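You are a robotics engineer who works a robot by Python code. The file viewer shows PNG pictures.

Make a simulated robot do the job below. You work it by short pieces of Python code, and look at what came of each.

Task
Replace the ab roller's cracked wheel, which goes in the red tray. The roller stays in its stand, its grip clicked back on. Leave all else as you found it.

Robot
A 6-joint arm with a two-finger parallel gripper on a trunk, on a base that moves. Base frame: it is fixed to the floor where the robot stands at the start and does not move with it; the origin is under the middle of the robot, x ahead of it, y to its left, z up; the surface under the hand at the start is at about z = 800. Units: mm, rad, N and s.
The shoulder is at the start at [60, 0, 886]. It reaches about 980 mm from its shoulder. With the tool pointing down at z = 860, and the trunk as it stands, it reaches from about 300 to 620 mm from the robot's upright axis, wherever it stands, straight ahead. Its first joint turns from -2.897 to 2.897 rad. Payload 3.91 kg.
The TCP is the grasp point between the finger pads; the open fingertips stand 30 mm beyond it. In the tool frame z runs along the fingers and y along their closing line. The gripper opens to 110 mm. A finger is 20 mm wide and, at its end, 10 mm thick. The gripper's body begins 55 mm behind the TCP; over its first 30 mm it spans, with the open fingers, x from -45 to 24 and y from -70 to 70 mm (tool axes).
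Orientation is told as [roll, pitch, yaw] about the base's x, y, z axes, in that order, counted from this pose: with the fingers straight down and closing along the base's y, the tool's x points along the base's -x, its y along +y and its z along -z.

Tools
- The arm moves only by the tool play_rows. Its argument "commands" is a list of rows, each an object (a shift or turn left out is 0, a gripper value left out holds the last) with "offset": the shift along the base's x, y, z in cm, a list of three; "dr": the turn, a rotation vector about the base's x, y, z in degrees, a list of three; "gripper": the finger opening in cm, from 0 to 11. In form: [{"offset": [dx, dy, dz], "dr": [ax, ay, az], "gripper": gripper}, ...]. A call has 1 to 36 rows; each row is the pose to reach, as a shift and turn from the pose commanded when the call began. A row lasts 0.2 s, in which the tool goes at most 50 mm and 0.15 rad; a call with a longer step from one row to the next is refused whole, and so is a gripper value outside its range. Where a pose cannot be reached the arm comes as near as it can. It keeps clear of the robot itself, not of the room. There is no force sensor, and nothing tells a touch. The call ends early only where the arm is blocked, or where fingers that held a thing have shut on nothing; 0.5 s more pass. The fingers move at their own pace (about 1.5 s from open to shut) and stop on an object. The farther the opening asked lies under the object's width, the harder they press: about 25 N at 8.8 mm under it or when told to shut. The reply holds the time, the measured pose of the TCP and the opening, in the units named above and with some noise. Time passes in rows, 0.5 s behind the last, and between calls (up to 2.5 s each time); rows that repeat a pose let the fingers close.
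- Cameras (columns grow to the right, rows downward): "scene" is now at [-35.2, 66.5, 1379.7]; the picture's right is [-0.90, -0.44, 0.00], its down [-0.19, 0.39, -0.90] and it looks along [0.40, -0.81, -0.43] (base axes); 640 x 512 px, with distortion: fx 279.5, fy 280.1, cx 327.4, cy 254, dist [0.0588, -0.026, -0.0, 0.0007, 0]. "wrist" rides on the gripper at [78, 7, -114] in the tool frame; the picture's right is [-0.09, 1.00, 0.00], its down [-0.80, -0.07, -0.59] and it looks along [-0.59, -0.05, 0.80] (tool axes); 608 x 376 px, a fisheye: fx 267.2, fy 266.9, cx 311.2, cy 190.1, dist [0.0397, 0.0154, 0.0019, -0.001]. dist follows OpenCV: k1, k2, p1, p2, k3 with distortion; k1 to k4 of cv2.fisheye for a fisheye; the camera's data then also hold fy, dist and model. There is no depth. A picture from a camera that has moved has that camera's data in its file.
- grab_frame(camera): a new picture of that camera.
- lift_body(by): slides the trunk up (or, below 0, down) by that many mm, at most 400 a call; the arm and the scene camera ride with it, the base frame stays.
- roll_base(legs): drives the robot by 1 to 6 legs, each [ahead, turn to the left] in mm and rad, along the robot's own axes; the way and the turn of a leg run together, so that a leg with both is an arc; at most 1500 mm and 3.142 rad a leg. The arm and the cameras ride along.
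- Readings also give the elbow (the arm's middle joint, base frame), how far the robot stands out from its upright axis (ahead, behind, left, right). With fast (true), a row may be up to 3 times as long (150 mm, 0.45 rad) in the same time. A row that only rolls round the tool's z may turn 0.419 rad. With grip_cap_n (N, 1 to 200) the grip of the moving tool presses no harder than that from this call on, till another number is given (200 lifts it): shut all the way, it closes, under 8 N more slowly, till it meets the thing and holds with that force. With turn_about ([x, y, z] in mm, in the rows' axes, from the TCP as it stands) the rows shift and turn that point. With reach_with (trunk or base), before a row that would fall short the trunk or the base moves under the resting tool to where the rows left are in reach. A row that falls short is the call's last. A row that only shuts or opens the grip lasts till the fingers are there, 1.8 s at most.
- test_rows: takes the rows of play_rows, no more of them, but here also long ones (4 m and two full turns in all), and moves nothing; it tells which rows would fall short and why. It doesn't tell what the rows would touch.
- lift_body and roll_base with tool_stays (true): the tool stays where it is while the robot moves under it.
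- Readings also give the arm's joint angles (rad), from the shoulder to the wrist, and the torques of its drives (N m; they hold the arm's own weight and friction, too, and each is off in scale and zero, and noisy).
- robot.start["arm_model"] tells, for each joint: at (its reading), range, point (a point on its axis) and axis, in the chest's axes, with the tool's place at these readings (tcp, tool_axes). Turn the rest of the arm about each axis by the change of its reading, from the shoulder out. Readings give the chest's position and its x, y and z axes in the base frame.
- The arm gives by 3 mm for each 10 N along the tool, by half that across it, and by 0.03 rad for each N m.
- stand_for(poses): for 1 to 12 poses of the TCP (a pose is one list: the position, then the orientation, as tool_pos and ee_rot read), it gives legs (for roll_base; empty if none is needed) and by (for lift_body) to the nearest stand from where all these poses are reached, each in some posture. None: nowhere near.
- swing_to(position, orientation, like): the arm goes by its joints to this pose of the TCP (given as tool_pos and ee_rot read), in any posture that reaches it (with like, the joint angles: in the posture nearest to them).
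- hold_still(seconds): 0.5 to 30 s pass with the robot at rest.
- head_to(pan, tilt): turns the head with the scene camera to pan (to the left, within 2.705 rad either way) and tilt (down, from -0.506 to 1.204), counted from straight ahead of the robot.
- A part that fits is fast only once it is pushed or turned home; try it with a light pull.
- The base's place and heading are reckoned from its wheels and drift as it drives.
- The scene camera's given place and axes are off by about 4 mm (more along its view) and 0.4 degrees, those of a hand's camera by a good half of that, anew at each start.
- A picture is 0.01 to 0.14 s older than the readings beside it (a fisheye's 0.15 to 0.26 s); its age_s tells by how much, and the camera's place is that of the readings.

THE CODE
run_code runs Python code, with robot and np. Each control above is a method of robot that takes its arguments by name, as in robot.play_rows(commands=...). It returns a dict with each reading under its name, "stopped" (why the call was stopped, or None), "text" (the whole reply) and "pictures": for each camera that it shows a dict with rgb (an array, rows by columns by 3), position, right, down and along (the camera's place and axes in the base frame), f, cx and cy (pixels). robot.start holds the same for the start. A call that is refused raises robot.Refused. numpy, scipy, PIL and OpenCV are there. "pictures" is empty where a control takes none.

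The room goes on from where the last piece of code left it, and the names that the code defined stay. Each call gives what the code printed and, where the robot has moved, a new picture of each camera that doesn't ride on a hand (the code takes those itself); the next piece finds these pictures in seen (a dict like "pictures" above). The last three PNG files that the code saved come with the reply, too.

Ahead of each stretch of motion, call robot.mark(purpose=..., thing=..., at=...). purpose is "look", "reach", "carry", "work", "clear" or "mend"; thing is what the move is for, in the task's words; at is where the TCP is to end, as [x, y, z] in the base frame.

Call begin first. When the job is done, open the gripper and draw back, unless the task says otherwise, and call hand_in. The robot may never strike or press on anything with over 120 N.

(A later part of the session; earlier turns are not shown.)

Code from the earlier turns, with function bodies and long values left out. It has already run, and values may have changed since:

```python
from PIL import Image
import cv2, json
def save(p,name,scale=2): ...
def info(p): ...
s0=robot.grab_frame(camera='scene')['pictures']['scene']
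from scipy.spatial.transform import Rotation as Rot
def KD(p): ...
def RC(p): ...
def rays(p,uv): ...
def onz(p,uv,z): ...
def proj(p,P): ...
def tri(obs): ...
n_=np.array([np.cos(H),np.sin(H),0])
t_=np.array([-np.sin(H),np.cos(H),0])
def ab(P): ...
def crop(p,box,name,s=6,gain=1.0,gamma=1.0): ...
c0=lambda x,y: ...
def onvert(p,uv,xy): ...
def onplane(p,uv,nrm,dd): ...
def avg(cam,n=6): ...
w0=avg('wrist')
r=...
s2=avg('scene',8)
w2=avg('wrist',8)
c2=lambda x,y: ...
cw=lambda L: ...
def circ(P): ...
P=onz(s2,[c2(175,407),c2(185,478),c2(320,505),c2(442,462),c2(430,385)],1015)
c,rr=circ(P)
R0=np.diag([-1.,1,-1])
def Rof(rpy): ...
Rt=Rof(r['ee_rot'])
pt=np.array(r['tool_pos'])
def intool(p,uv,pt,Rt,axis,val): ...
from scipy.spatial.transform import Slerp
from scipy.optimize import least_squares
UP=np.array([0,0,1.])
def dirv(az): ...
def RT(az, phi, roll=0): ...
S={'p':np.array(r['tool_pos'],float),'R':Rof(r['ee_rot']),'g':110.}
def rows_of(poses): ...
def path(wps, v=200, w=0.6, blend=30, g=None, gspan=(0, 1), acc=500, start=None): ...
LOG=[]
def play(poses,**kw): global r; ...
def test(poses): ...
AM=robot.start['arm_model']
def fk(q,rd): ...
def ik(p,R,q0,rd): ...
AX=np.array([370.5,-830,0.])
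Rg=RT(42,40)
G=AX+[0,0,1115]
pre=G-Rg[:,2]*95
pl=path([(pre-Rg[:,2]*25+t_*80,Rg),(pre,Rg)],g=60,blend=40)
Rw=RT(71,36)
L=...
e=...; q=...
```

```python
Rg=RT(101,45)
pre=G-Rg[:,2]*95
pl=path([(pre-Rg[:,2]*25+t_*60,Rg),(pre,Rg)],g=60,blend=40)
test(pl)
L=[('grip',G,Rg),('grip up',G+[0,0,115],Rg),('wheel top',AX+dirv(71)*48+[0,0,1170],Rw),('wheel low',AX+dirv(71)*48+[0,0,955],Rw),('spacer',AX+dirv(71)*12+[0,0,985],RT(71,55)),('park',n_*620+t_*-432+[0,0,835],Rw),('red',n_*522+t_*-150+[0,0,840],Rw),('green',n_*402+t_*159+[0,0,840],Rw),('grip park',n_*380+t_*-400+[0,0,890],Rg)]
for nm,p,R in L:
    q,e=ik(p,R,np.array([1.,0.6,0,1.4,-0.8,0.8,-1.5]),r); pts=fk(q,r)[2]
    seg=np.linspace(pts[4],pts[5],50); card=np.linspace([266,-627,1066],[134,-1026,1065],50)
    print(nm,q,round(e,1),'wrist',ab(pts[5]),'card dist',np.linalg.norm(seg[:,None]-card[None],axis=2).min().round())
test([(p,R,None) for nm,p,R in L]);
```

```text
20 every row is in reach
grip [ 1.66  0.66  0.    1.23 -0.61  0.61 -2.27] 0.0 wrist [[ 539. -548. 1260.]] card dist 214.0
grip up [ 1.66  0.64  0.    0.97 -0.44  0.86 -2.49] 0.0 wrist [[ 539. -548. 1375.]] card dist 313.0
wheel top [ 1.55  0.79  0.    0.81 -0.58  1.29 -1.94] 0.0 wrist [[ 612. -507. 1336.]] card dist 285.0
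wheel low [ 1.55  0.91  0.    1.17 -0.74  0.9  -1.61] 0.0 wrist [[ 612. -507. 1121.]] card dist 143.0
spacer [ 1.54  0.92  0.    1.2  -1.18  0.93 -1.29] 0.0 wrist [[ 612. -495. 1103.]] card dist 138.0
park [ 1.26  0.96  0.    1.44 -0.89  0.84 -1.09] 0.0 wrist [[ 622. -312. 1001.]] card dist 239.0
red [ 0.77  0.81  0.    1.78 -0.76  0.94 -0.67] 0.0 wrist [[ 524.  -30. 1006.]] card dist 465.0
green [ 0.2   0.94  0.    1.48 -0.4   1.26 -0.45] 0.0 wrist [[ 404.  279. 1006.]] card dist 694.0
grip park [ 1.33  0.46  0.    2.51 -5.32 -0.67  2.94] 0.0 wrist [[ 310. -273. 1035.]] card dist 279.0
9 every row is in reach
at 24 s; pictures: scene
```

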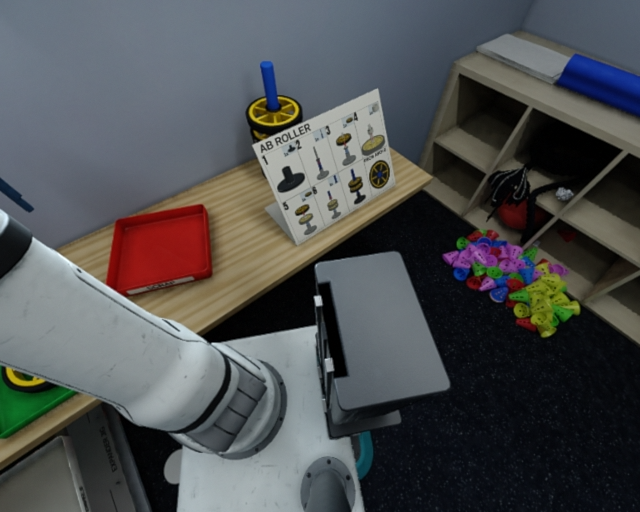

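```python
robot.mark(purpose='reach',thing="ab roller's grip",at=G.tolist())
play(pl)
def look(n=6):
    p=avg('wrist',n); p['tp']=np.array(r['tool_pos']); p['tR']=Rof(r['ee_rot']); p['cp']=S['p'].copy(); p['cR']=S['R'].copy(); return p
w3=look(); save(w3,'w.png'); s3=avg('scene'); crop(s3,(120,0,340,180),'c.png',6)
```

```text
rows 20 t 28.2 stopped None pos [359.9, -763.8, 1183.6] err [2.22 0.26 1.42] rot err [ 0.03 -0.04  0.05] open 60.2
 q [1.606, 0.466, 0.0, 1.377, -0.602, 0.682, -2.257] tau [-0.75, -22.14, 0.43, -8.6, -0.4, -0.64, 0.03] chest z 1050.7
at 28 s; pictures: scene, w.png, c.png
```

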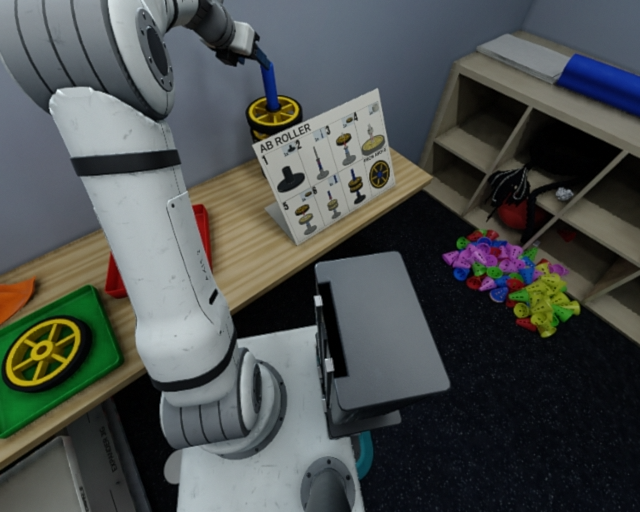

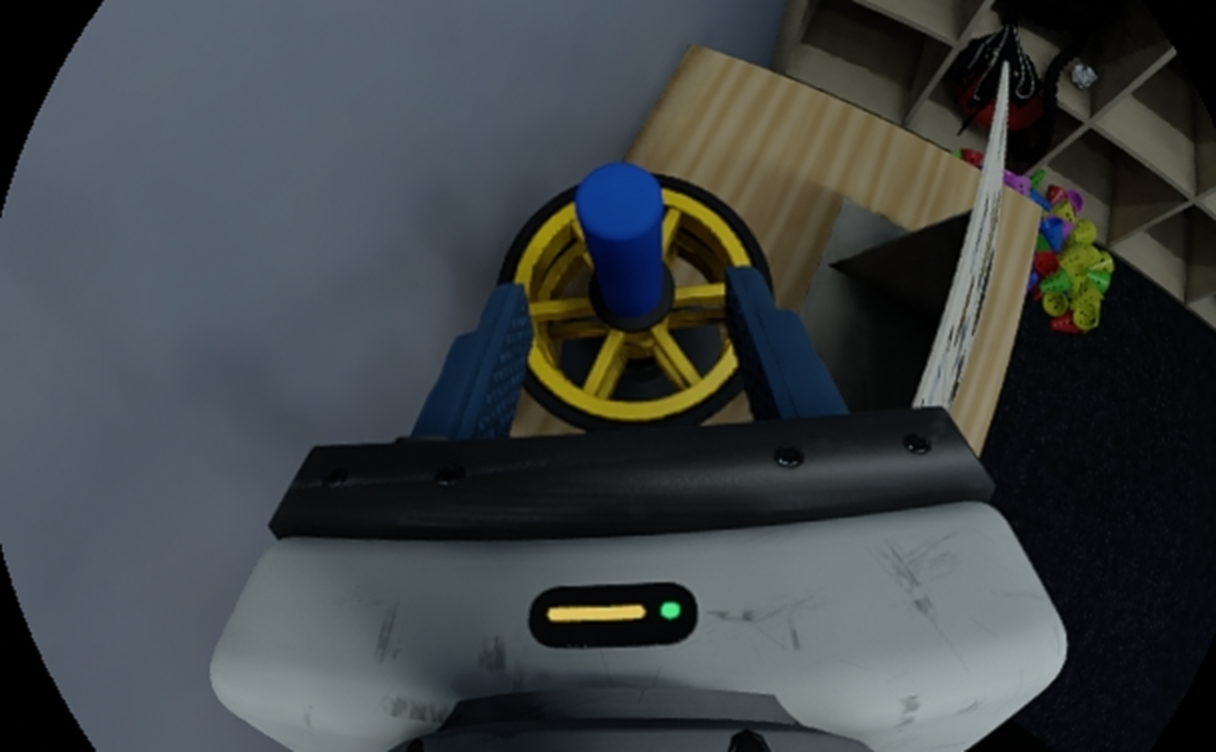

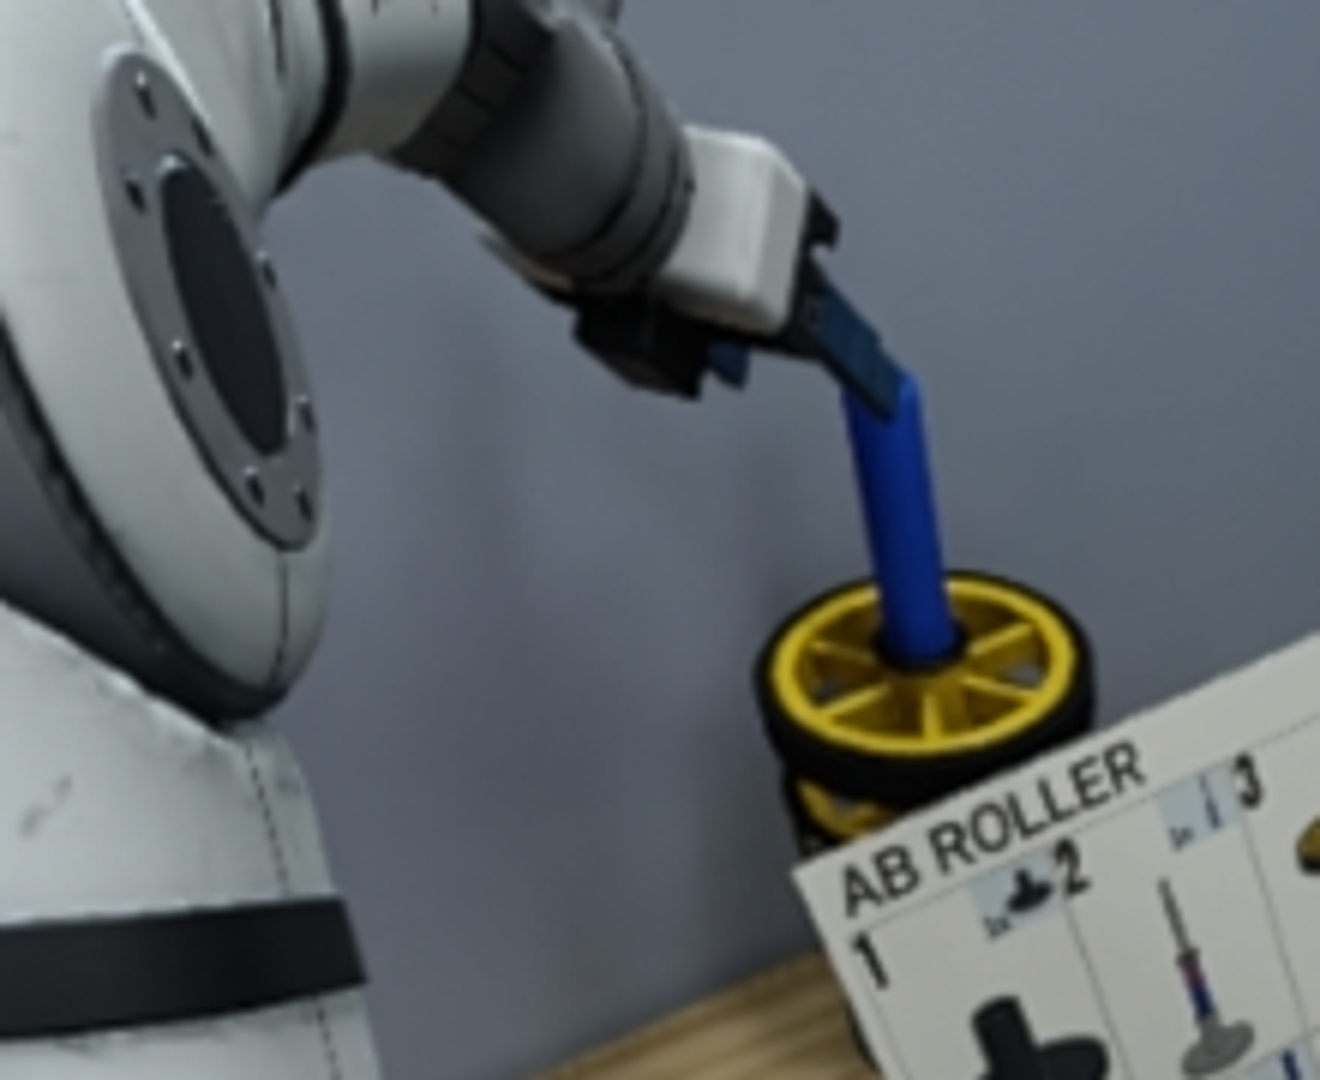

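```python
from scipy.ndimage import map_coordinates, gaussian_filter1d
def lum(p): return p['flt']@[0.299,0.587,0.114]
def ring(c,rad,angs,nrm=UP):
    nrm=np.array(nrm,float)/np.linalg.norm(nrm); e1=np.cross([0,1,0],nrm); e1/=np.linalg.norm(e1); e2=np.cross(nrm,e1); a=np.radians(angs)
    return np.array(c,float)+rad*(np.cos(a)[:,None]*e1+np.sin(a)[:,None]*e2)
def edges(p,img,c,rad,sign,span=3.,angs=None,thr=4,nrm=UP):
    # sign +1: brighter outside. span in px
    angs=np.arange(0,360,3.) if angs is None else np.array(angs,float)
    a=proj(p,ring(c,rad,angs,nrm)); b=proj(p,ring(c,rad,angs+0.5,nrm)); o=proj(p,ring(c,rad+1,angs,nrm)); out=[]
    for ai,bi,oi in zip(a,b,o):
        tg=(bi-ai)/np.linalg.norm(bi-ai); nn=np.array([tg[1],-tg[0]]); nn*=np.sign(nn@(oi-ai))
        s=np.arange(-span-2,span+2.01,0.1); q=ai+s[:,None]*nn
        v=map_coordinates(img,[q[:,1],q[:,0]],order=1,mode='nearest'); d=gaussian_filter1d(v,6,order=1)*10*sign
        d=d[20:-20]; k=d.argmax()
        if 0<k<len(d)-1 and d[k]>thr: out.append(q[20+k])
    return np.array(out)
def fitc(p,uv,z,tol=0.5):
    P=onz(p,uv,z); best=None; rng=np.random.default_rng(0)
    for i in range(200):
        c,rr=circ(P[rng.choice(len(P),3,replace=False)]); m=np.abs(np.linalg.norm(P[:,:2]-c,axis=1)-rr)<tol
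        if best is None or m.sum()>best.sum(): best=m
    m=best
    for i in range(3):
        c,rr=circ(P[m]); e=np.linalg.norm(P[:,:2]-c,axis=1)-rr; m=np.abs(e)<tol
    return c,round(float(rr),2),uv[m],round(float(e[m].std()),2)
from PIL import ImageDraw
def over(p,box,name,pts=(),s=6,gamma=0.7):
    a=(p['flt']/255)**gamma; im=Image.fromarray((a*255).astype(np.uint8)).crop(box); im=im.resize((im.width*s,im.height*s),Image.BICUBIC); d=ImageDraw.Draw(im)
    for L,col in zip(pts,['red','cyan','magenta','lime','white','orange']*3):
        for u,v in L:
            x,y=(u+0.5-box[0])*s,(v+0.5-box[1])*s; d.ellipse([x-1.5,y-1.5,x+1.5,y+1.5],fill=col)
    im.save(name)
def ortho(p,c,z,half,name,res=0.2,gamma=0.7):
    g=np.arange(-half,half,res); X,Y=np.meshgrid(c[0]+g,c[1]-g); uv=proj(p,np.c_[X.ravel(),Y.ravel(),np.full(X.size,z)]).reshape(*X.shape,2).astype(np.float32)
    im=cv2.remap(p['flt'].astype(np.float32),uv[...,0],uv[...,1],cv2.INTER_CUBIC); Image.fromarray((np.clip(im/255,0,1)**gamma*255).astype(np.uint8)).save(name)
c=onz(w3,[(309.5,100)],1140)[0]
e=edges(w3,w3['flt'][...,2]-w3['flt'][...,0],c,15.5,-1,4); f1=fitc(w3,e,1140); print('top',f1[0],f1[1],len(f1[2]),f1[3])
c=onz(w3,[(317,151)],1018)[0]
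e=edges(w3,lum(w3),c,73.7,-1,5); f2=fitc(w3,e,1018); print('rim',f2[0],f2[1],len(f2[2]),f2[3])
e=edges(w2,lum(w2),[415.7,-20.8,835],73.7,-1,2); f3=fitc(w2,e,835); print('spare rim',f3[0],f3[1],len(f3[2]),f3[3])
e=edges(s3,lum(s3),[370,-830,1018],73.7,-1,2); f4=fitc(s3,e,1018,1.2); print('scene rim',f4[0],f4[1],len(f4[2]),f4[3])
e=edges(s3,lum(s3),[415.7,-20.8,835],73.7,-1,3); f5=fitc(s3,e,835,1.2); print('scene spare rim',f5[0],f5[1],len(f5[2]),f5[3])
print(w3['position'])
over(w3,(240,70,400,225),'c.png',[f1[2],f2[2]],s=8)
```

```text
top [ 372.73 -831.74] 16.38 101 0.13
rim [ 373.2  -832.72] 73.21 77 0.17
spare rim [416.19 -21.  ] 73.07 118 0.2
scene rim [ 369.37 -828.54] 74.44 110 0.48
scene spare rim [412.52 -21.35] 73.98 120 0.37
[ 347.5 -740.1 1319.2]
at 28 s; pictures: c.png
```

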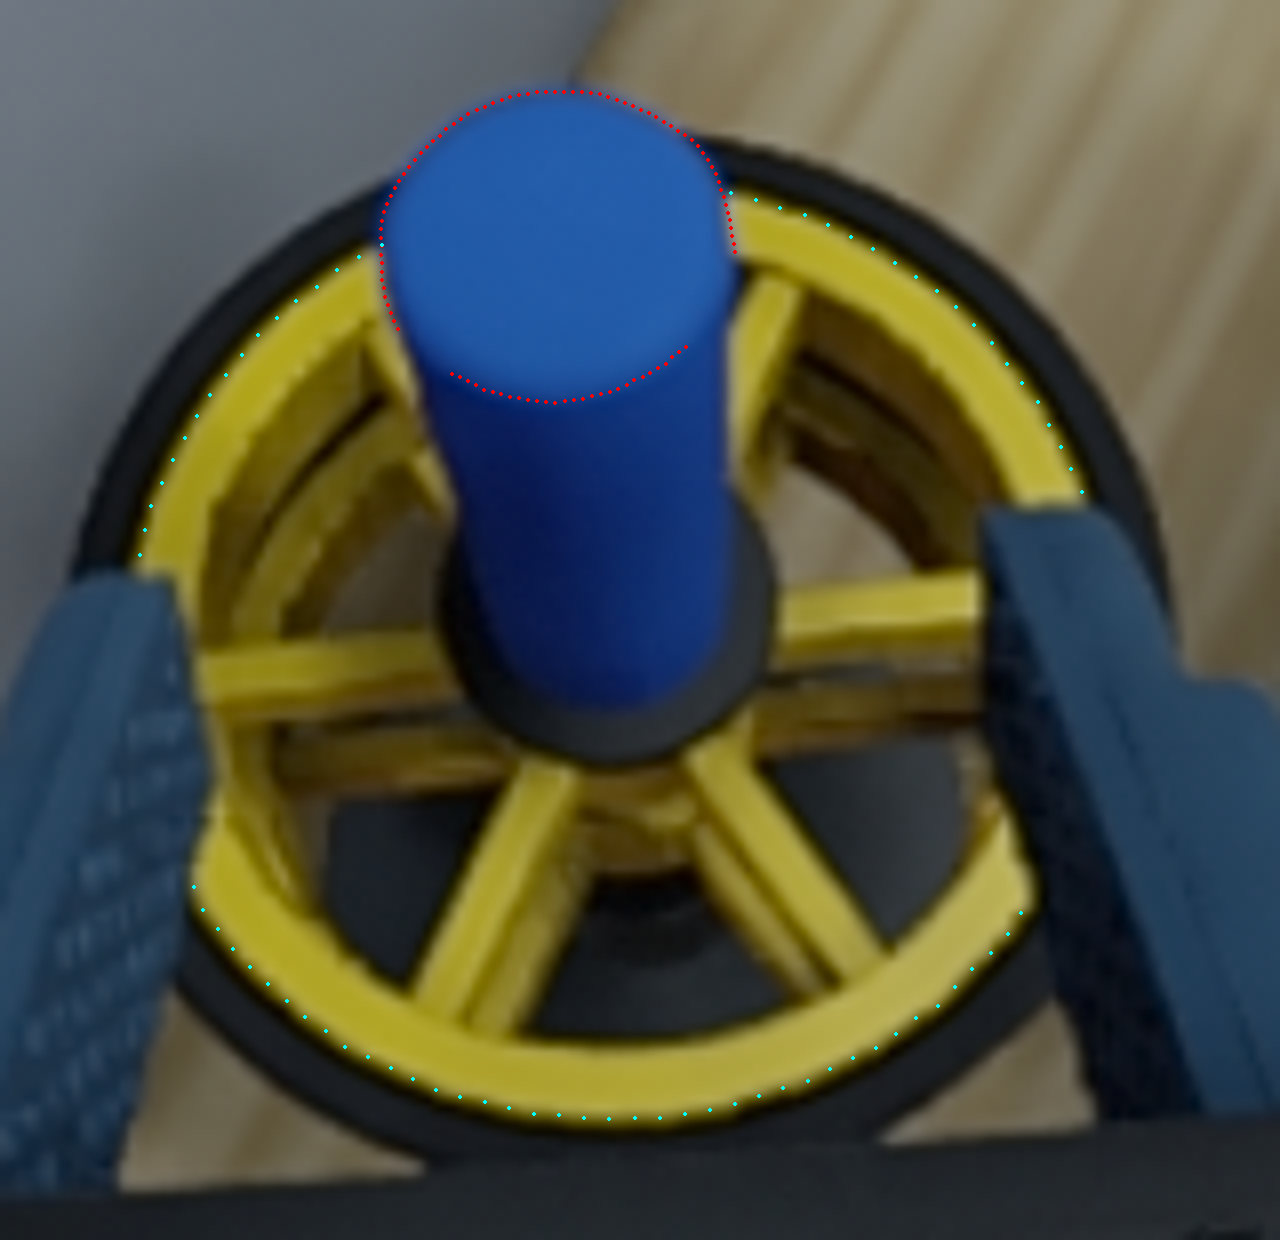

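```python
def sheet(items,name,s=12,gamma=0.6):
    ims=[]
    for p,box in items:
        a=(p['flt']/255)**gamma; im=Image.fromarray((a*255).astype(np.uint8)).crop(box); ims.append(im.resize((im.width*s,im.height*s),Image.BICUBIC))
    W=sum(i.width for i in ims); o=Image.new('RGB',(W,max(i.height for i in ims))); x=0
    for i in ims: o.paste(i,(x,0)); x+=i.width
    o.save(name)
sheet([(w3,(215,125,275,225)),(w3,(355,125,415,225))],'c.png',s=11)
sheet([(w2,(175,125,235,225)),(w2,(395,125,455,225))],'c2.png',s=11)
for p,tp,tR,uv,g in [(w3,w3['tp'],w3['tR'],[(261,141.6),(362.6,133.3)],60.2),(w2,pt,Rt,[(223,146),(403,132)],110.1)]:
    d=rays(p,uv)@tR; o=(p['position']-tp)@tR
    s=np.linalg.lstsq(np.c_[-d[0],d[1]],[0,g,0],rcond=None)[0]; print(o,o+d*s[:,None])
```

```text
[  77.71    7.53 -114.05] [[ 11.09 -28.41  28.34]
 [ 11.16  31.79  28.37]]
[  75.44    6.66 -114.39] [[  8.   -54.46  29.19]
 [  7.9   55.64  29.14]]
at 28 s; pictures: c.png, c2.png
```

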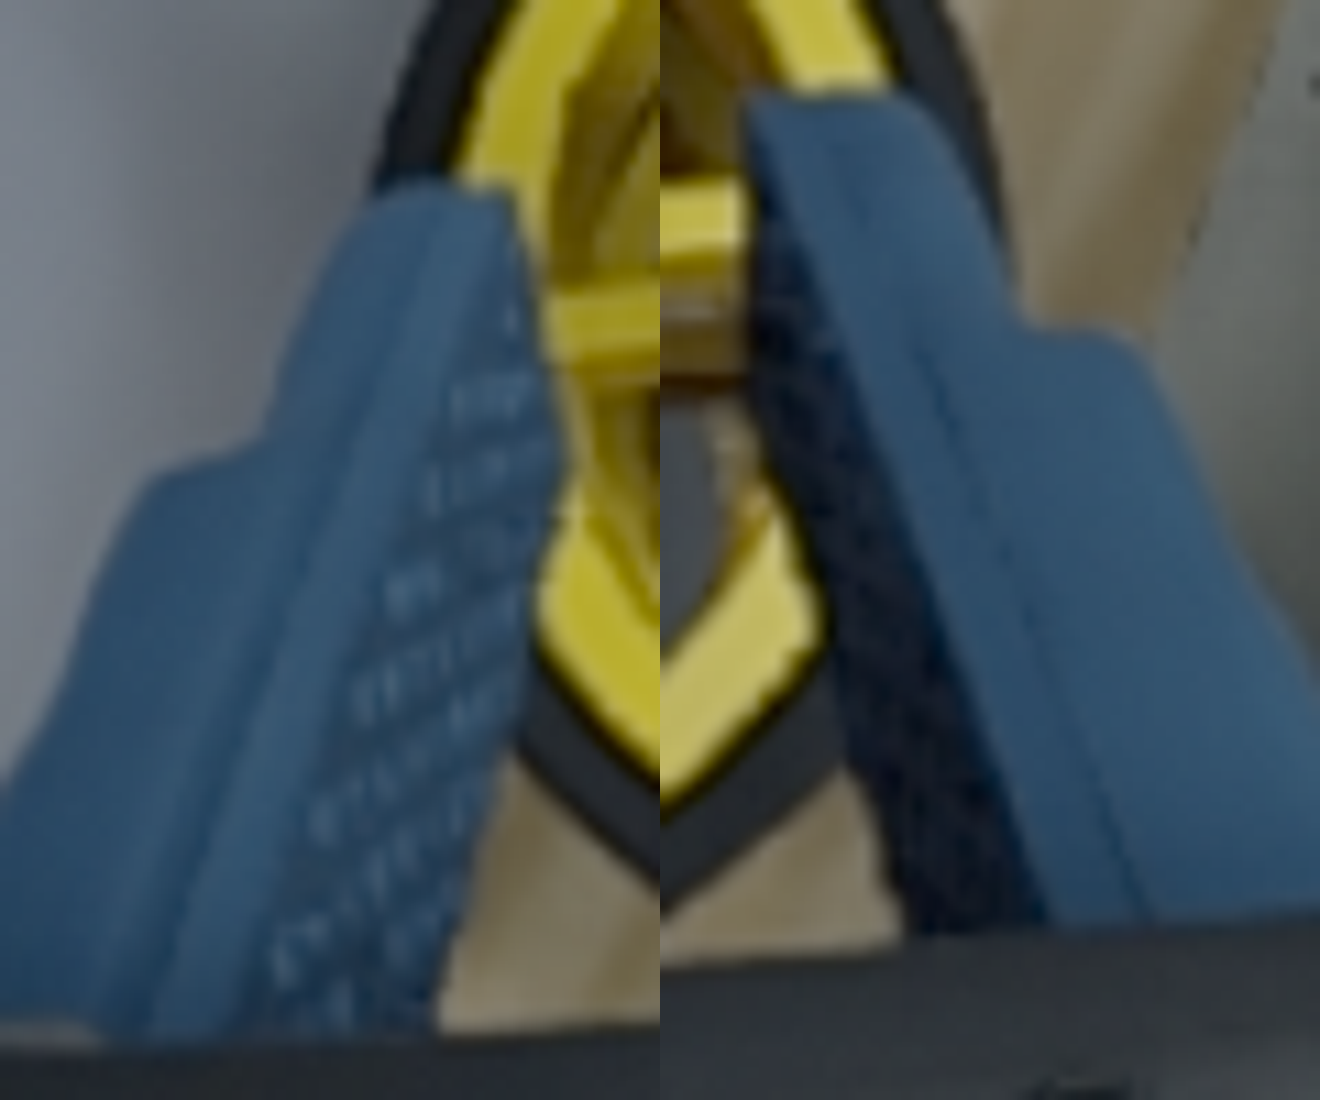

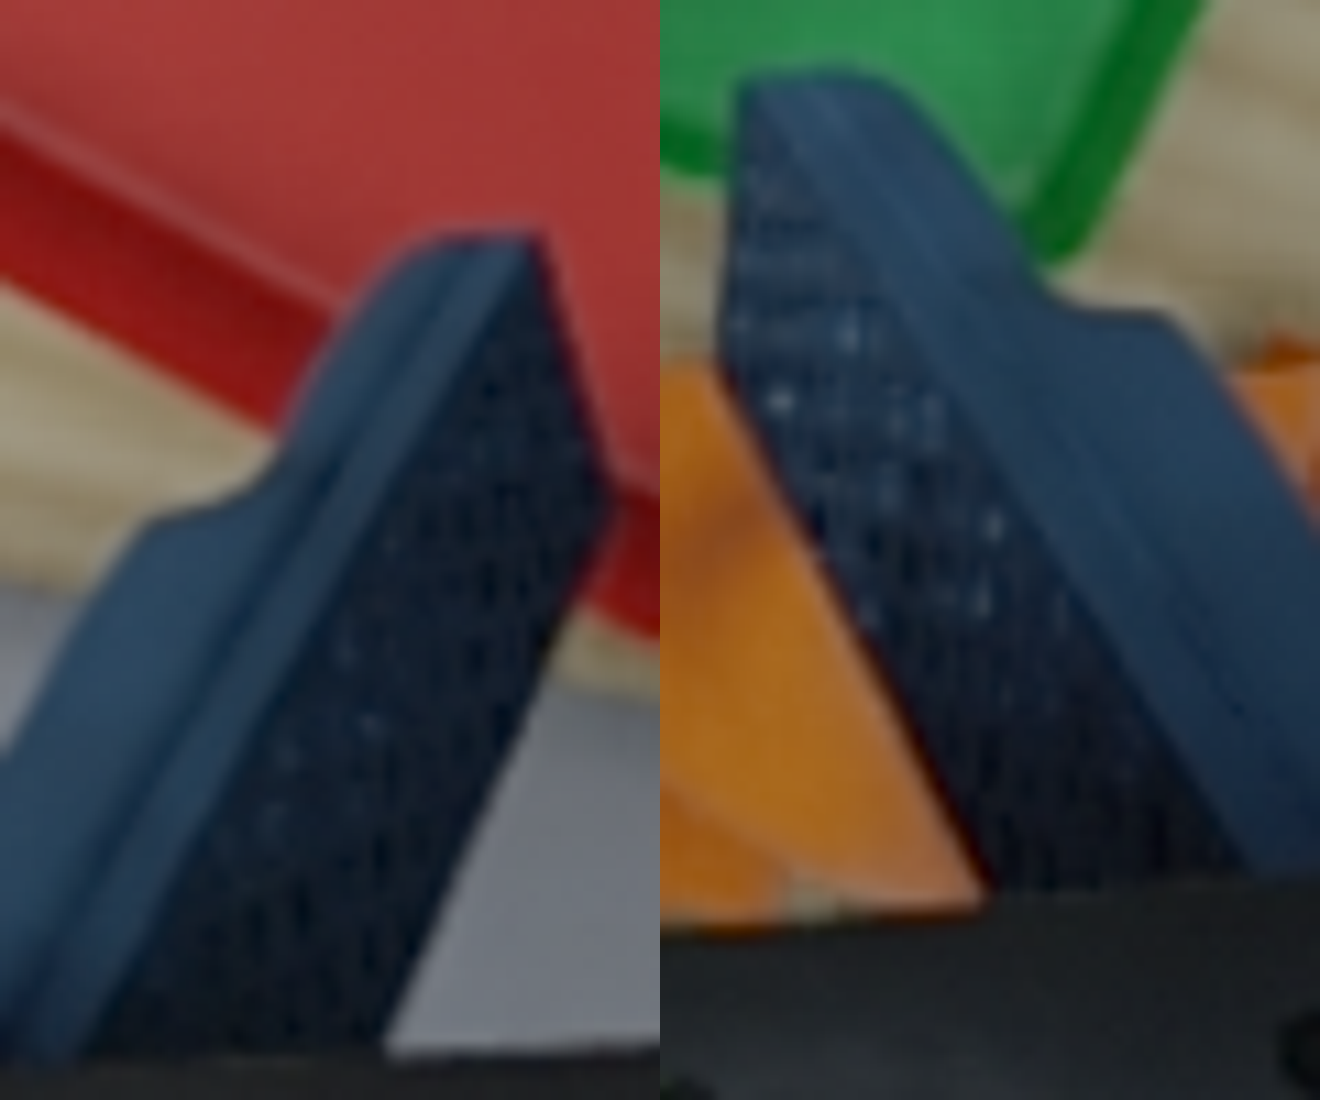

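```python
np.set_printoptions(precision=4,suppress=True)
for i in range(3):
    g=robot.grab_frame(camera='wrist'); print(g['pictures']['wrist']['position'],g['pictures']['wrist']['along'],[k for k in g])
for p,tp,tR in [(w0,np.array(robot.start['tool_pos']),Rof(robot.start['ee_rot'])),(w2,pt,Rt),(w3,w3['tp'],w3['tR'])]:
    print((p['position']-tp)@tR,(RC(p)@tR).ravel())
print(fk(r['joint angles'],r)[0], r['tool_pos'])
np.set_printoptions(precision=2,suppress=True)
```

```text
[ 347.5 -740.1 1319.2] [ 0.0812 -0.1353 -0.9875] ['stopped', 'text', 'taken', 'pictures']
[ 347.5 -740.1 1319.2] [ 0.0812 -0.1353 -0.9875] ['stopped', 'text', 'taken', 'pictures']
[ 347.5 -740.1 1319.2] [ 0.0812 -0.1353 -0.9875] ['stopped', 'text', 'taken', 'pictures']
[  76.1225    7.3717 -112.5   ] [-0.0858  0.9963  0.0011 -0.8009 -0.0683 -0.595  -0.5927 -0.0518  0.8038]
[  75.4406    6.6619 -114.3934] [-0.089   0.9961  0.0022 -0.8    -0.0702 -0.5959 -0.5933 -0.0548  0.8031]
[  77.7135    7.5304 -114.047 ] [-0.0892  0.996  -0.0001 -0.8003 -0.0718 -0.5953 -0.5931 -0.0531  0.8034]
[ 358.6165 -762.7533 1182.7538] [359.9, -763.8, 1183.6]
at 28 s; pictures: none, as the robot has not moved
```

```python
CT=np.mean([RC(p)@tR for p,tR in [(w0,Rof(robot.start['ee_rot'])),(w2,Rt),(w3,w3['tR'])]],0); U_,_,V_=np.linalg.svd(CT); CT=U_@V_
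CO=np.array([78,7,-114.]); CORR=np.array([-1,-1.05,1.])
def fixcam(p):
    p['raw']=p['position'].copy(); M=RC(p).T@CT; U_,_,V_=np.linalg.svd(M); p['tR']=U_@V_; p['tp']=p['raw']-p['tR']@CO; p['position']=p['raw']+p['tR']@CORR; return p
def look(n=6):
    p=fixcam(avg('wrist',n)); p['cp']=S['p'].copy(); p['cR']=S['R'].copy()
    print(' tcp by cam',p['tp'],'err',p['tp']-S['p'],'rot err',np.degrees(Rot.from_matrix(p['tR']@S['R'].T).as_rotvec())); return p
w2=fixcam(w2); w3=fixcam(w3); print(w3['tp'],S['p'],np.degrees(Rot.from_matrix(w3['tR']@S['R'].T).as_rotvec()))
S['p']=w3['tp'].copy(); S['R']=w3['tR'].copy()
top3=f1[2]; rim3=f2[2]; spare2=f3[2]
c=fitc(w3,top3,1140)[0]; print(c,fitc(w3,rim3,1018)[:2])
AX=np.r_[c,0]
G=AX+[0,0,1106]-Rg[:,2]*6
robot.mark(purpose='reach',thing="ab roller's grip",at=G.tolist())
play(path([(G,Rg)],v=110,acc=300))
w4=look(); save(w4,'w.png')
e=edges(w4,w4['flt'][...,2]-w4['flt'][...,0],AX+[0,0,1140],16.2,-1,6); f=fitc(w4,e,1140); top4=f[2]
for z in (1136,1140,1144): print(z,fitc(w3,top3,z)[:2],fitc(w4,top4,z)[:2])
print('in tool',(np.r_[f[0],1106]-w4['tp'])@w4['tR'])
```

```text
[ 359.3  -763.68 1183.43] [ 357.68 -764.06 1182.18] [ 0.04 -0.04 -0.05]
[ 373.56 -830.82] (array([ 374.11, -832.08]), 72.87)
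rows 7 t 30.1 stopped None pos [371.8, -827.6, 1110.1] err [-0.95 -0.95 -0.14] rot err [ 0.03 -0.04  0.05] open 60.2
 q [1.656, 0.663, 0.0, 1.248, -0.618, 0.599, -2.257] tau [-0.03, -25.71, 0.62, -8.57, -0.37, -0.65, 0.08] chest z 1050.7
 tcp by cam [ 372.55 -826.66 1109.59] err [-0.2  -0.01 -0.66] rot err [ 0.08  0.07 -0.01]
1136 (array([ 374.12, -832.86]), 16.62) (array([ 373.54, -833.  ]), 16.39)
1140 (array([ 373.56, -830.82]), 16.25) (array([ 373.11, -831.89]), 15.78)
1144 (array([ 373.  , -828.77]), 15.89) (array([ 372.69, -830.77]), 15.17)
in tool [1.18 0.44 6.24]
at 30 s; pictures: scene, w.png
```

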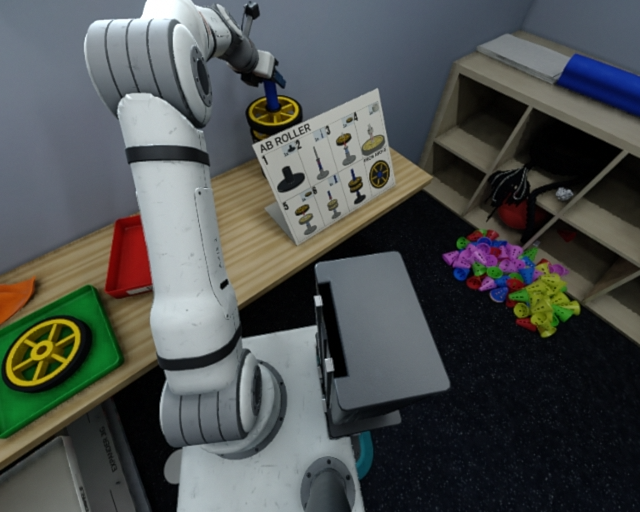

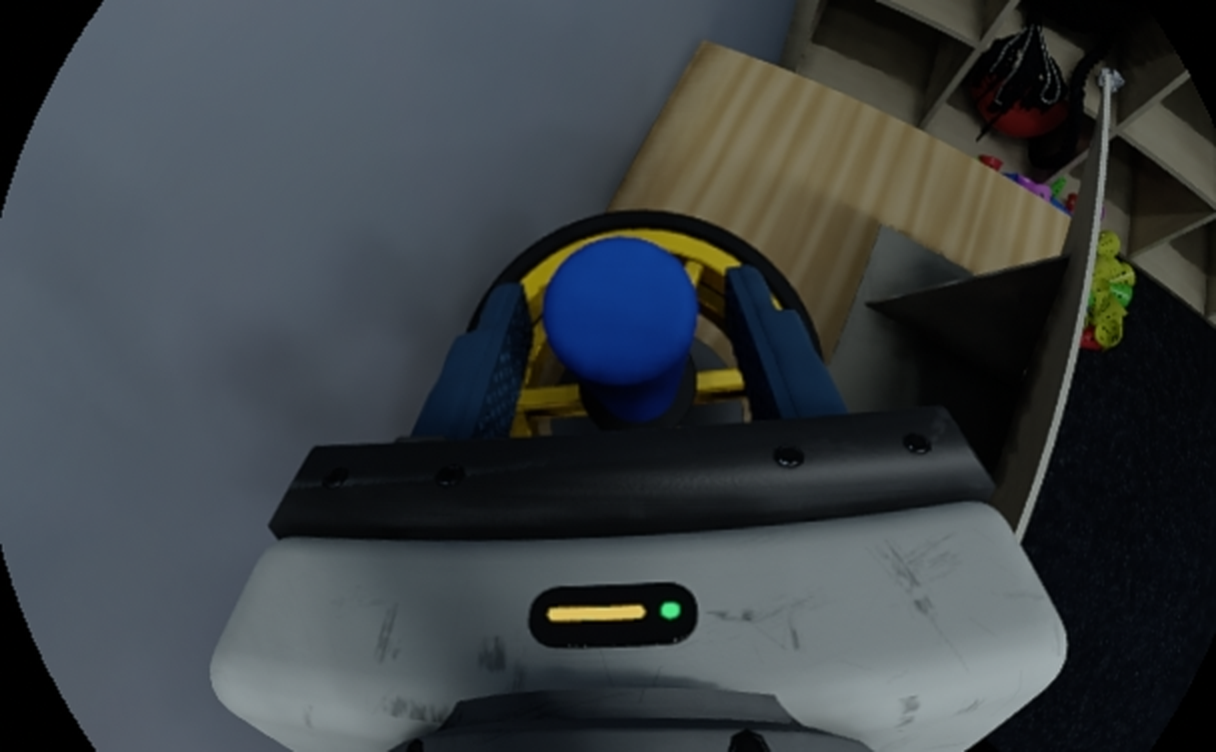

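```python
s4=avg('scene')
robot.mark(purpose='work',thing="ab roller's grip (pull it off the axle)",at=(G+[0,0,25]).tolist())
def grip(g): return [(S['p'].copy(),S['R'].copy(),g)]
play(grip(0)+path([(G+[0,0,25],Rg)],v=30,acc=100))
w5=look(); save(w5,'w.png'); s5=avg('scene'); sheet([(s4,(220,0,320,150)),(s5,(220,0,320,150))],'c.png',s=7,gamma=0.8)
```

```text
rows 7 t 32.7 stopped None pos [371.9, -827.4, 1135.8] err [-0.85 -0.75  0.56] rot err [0.19 0.04 0.01] open 32.5
 q [1.656, 0.646, 0.0, 1.206, -0.569, 0.649, -2.314] tau [-0.07, -31.15, 0.47, -11.96, -0.86, -1.49, 0.06] chest z 1050.7
 tcp by cam [ 373.32 -827.95 1135.52] err [ 0.57 -1.29  0.28] rot err [ 0.08  0.07 -0.06]
at 33 s; pictures: scene, w.png, c.png
```

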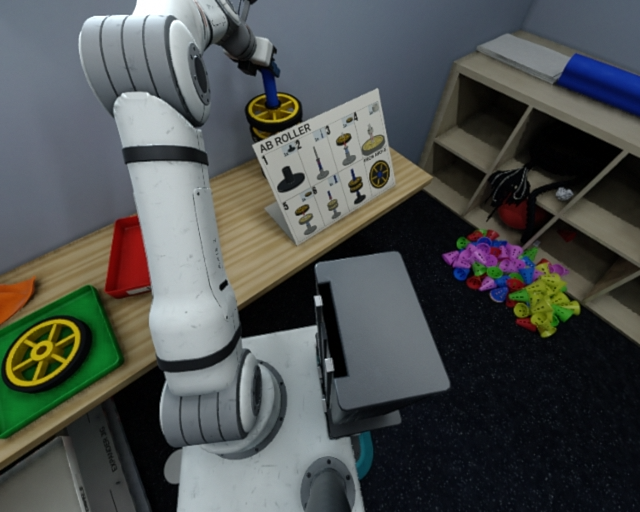

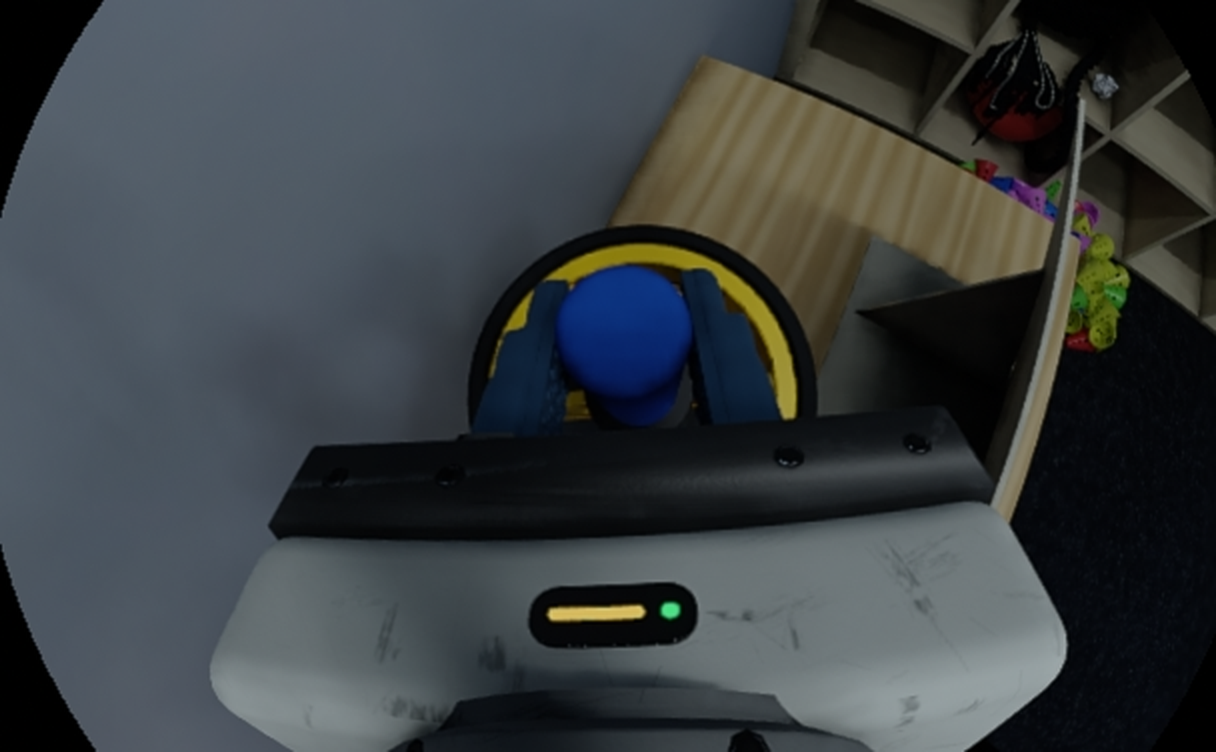

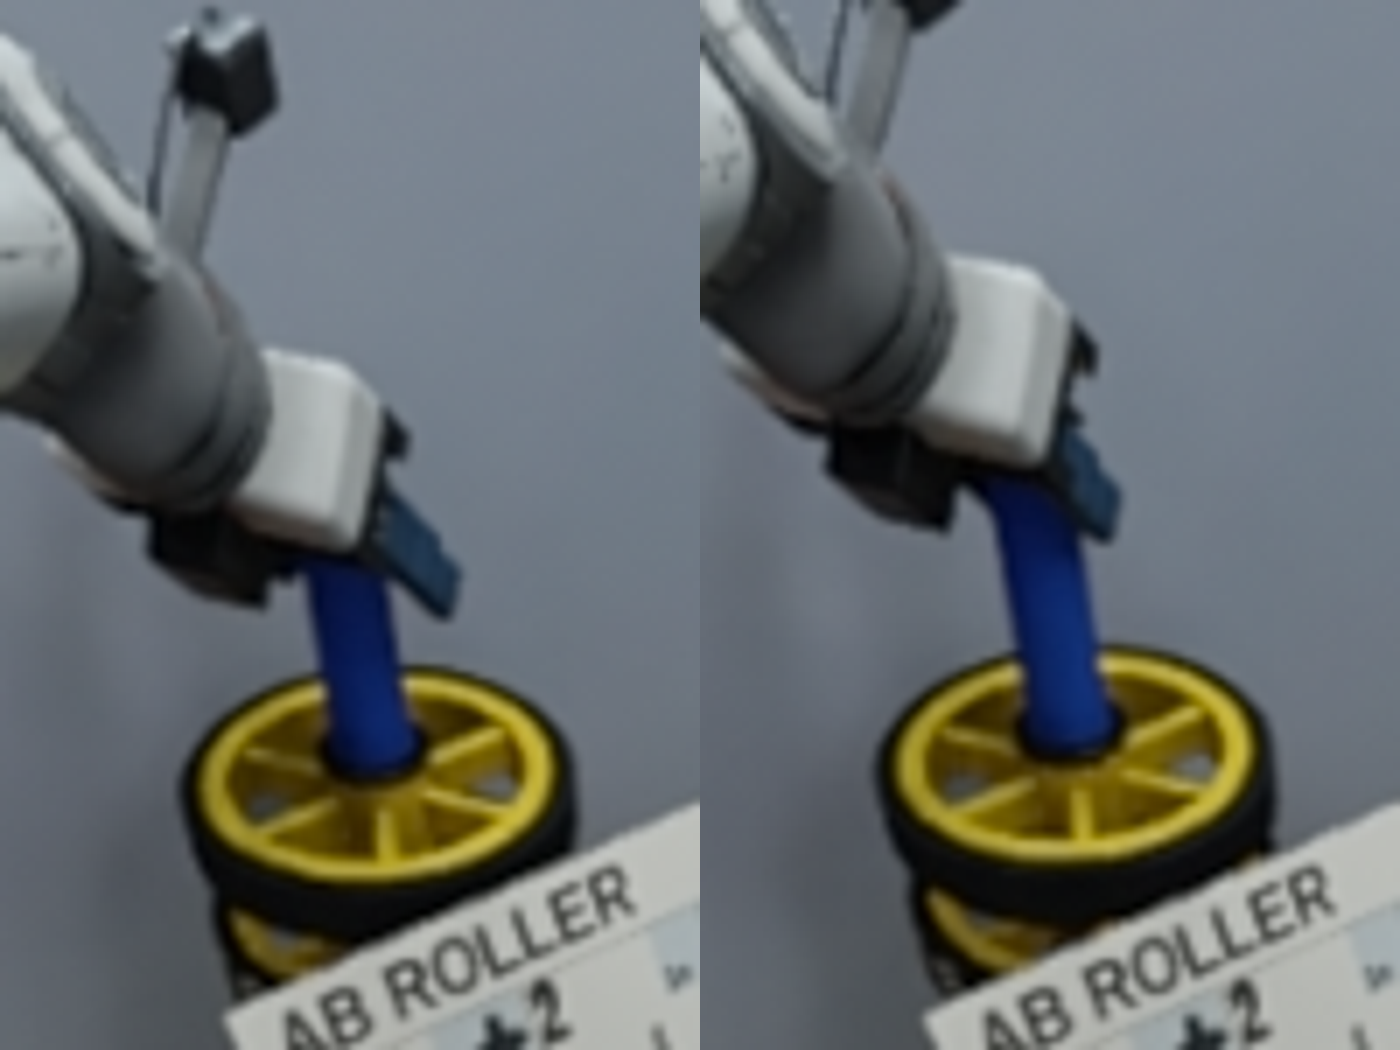

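```python
w5b=look(); s5b=avg('scene')
sheet([(s4,(240,85,310,190)),(s5,(240,85,310,190)),(s5b,(240,85,310,190))],'c.png',s=8,gamma=0.7)
sheet([(w4,(225,95,420,225)),(w5b,(225,95,420,225))],'c2.png',s=4,gamma=0.6)
def byrad(p,uv,z,R):
    c,rr,_,sd=fitc(p,uv,z); o=p['position']; return o+(np.r_[c,z]-o)*R/rr
for p,z in [(w4,1016),(w5,1027),(w5b,1027)]:
    e=edges(p,lum(p),[374,-833,z],73.4,-1,4); f=fitc(p,e,z); print('rim',byrad(p,f[2],z,73.4),len(f[2]))
for p,z in [(w4,1136),(w5,1148),(w5b,1148)]:
    e=edges(p,p['flt'][...,2]-p['flt'][...,1],[374,-833,z],16.3,-1,5); f=fitc(p,e,z); print('top',byrad(p,f[2],z,16.3),len(f[2]))
for p,z in [(s4,1018),(s5,1029),(s5b,1029)]:
    e=edges(p,lum(p),[370,-829,z],74,-1,2); f=fitc(p,e,z,1.2); print('scene rim',f[0],f[1],len(f[2]),p['position'])
print(r['text'])
```

```text
tcp by cam [ 373.33 -827.96 1135.49] err [ 0.58 -1.31  0.24] rot err [ 0.08  0.08 -0.06]
rim [ 373.51 -832.79 1014.69] 34
rim [ 374.03 -833.9  1023.81] 63
rim [ 374.04 -833.94 1023.75] 63
top [ 373.45 -832.74 1136.92] 111
top [ 374.4  -833.68 1146.26] 115
top [ 374.41 -833.68 1146.26] 115
scene rim [ 369.39 -828.35] 74.43 112 [-216.2 -231.5 1497.9]
scene rim [ 365.89 -825.48] 73.82 110 [-215.8 -232.1 1497.9]
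scene rim [ 365.89 -825.47] 73.82 110 [-215.8 -232.1 1497.9]
time: 32.7
tool_pos: [371.9, -827.4, 1135.8]
ee_rot: [0.0, 0.782, 1.763]
opening: 32.5
joint angles: [1.656, 0.646, 0.0, 1.206, -0.569, 0.649, -2.314]
joint torques: [-0.07, -31.15, 0.47, -11.96, -0.86, -1.49, 0.06]
elbow: [113.0, -397.1, 1347.3]
joints allow a turn about the tool's z of: [5.236, -0.698]
trunk travel left (down, up): [-476.0, 134.0]
robot x, y, heading: [-98.9, -229.3, 0.761]
stands out: [260.0, 260.0, 263.0, 795.0]
chest position: [-96.5, -228.1, 1050.7]
chest axes: [[0.7254, 0.6883, 0.0002], [-0.6883, 0.7254, 0.0005], [0.0002, -0.0004, 1.0]]
head pan, tilt: [-1.749, 0.998]
at 33 s; pictures: c.png, c2.png
```

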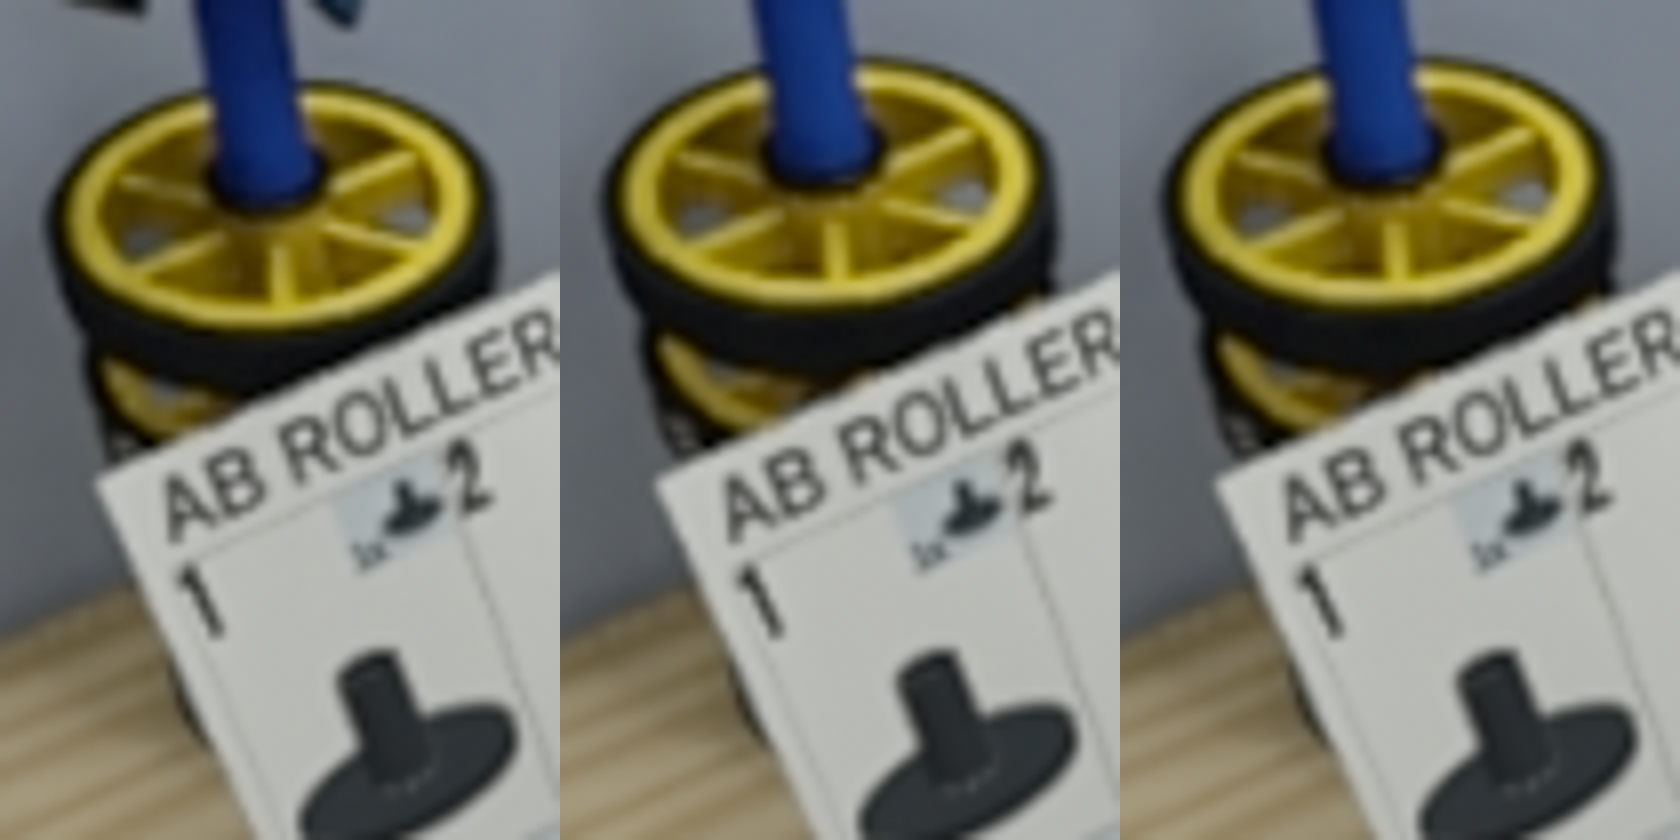

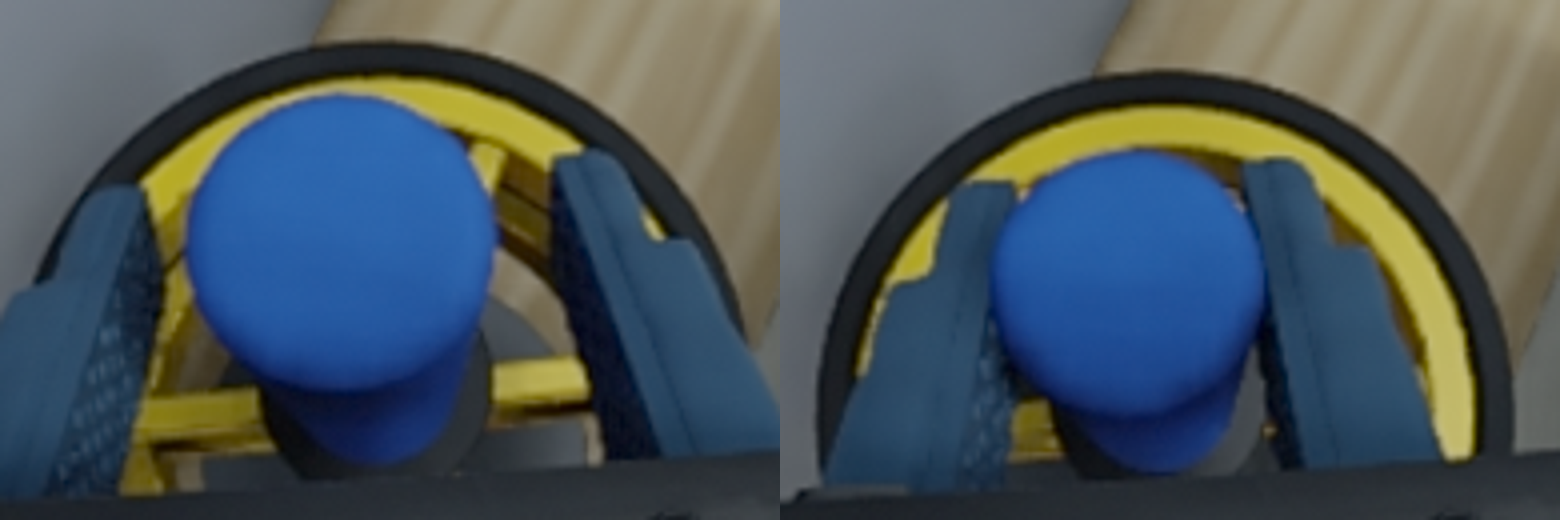

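```python
robot.mark(purpose='work',thing="ab roller's grip (pull it off the axle)",at=(G+[0,0,33]).tolist())
play(path([(G+[0,0,33],Rg)],v=30,acc=200))
def state(zr,zt):
    p=look(); s=avg('scene')
    try:
        e=edges(p,lum(p),[374,-833,zr],73.4,-1,5); f=fitc(p,e,zr); print('rim',byrad(p,f[2],zr,73.4),len(f[2]))
        e=edges(p,p['flt'][...,2]-p['flt'][...,1],[374,-833,zt],16.3,-1,5); f=fitc(p,e,zt); c=byrad(p,f[2],zt,16.3); print('top',c,'rel tcp',c-p['tp'],len(f[2]))
    except Exception as ex: print(ex)
    return p,s
w6,s6=state(1024,1152); save(w6,'w.png'); sheet([(s5,(220,0,320,170)),(s6,(220,0,320,170))],'c.png',s=7,gamma=0.8)
```

```text
rows 3 t 34.4 stopped None pos [372.6, -827.1, 1144.3] err [-0.15 -0.45  1.06] rot err [0.19 0.04 0.01] open 32.5
 q [1.656, 0.641, 0.0, 1.194, -0.559, 0.663, -2.328] tau [-0.25, -31.22, 0.44, -12.33, -0.71, -1.31, -0.04] chest z 1050.7
 tcp by cam [ 373.11 -825.62 1143.53] err [0.37 1.03 0.28] rot err [ 0.19  0.16 -0.07]
rim [ 373.65 -831.37 1031.75] 64
top [ 374.24 -831.44 1154.05] rel tcp [ 1.12 -5.82 10.53] 112
at 34 s; pictures: scene, w.png, c.png
```

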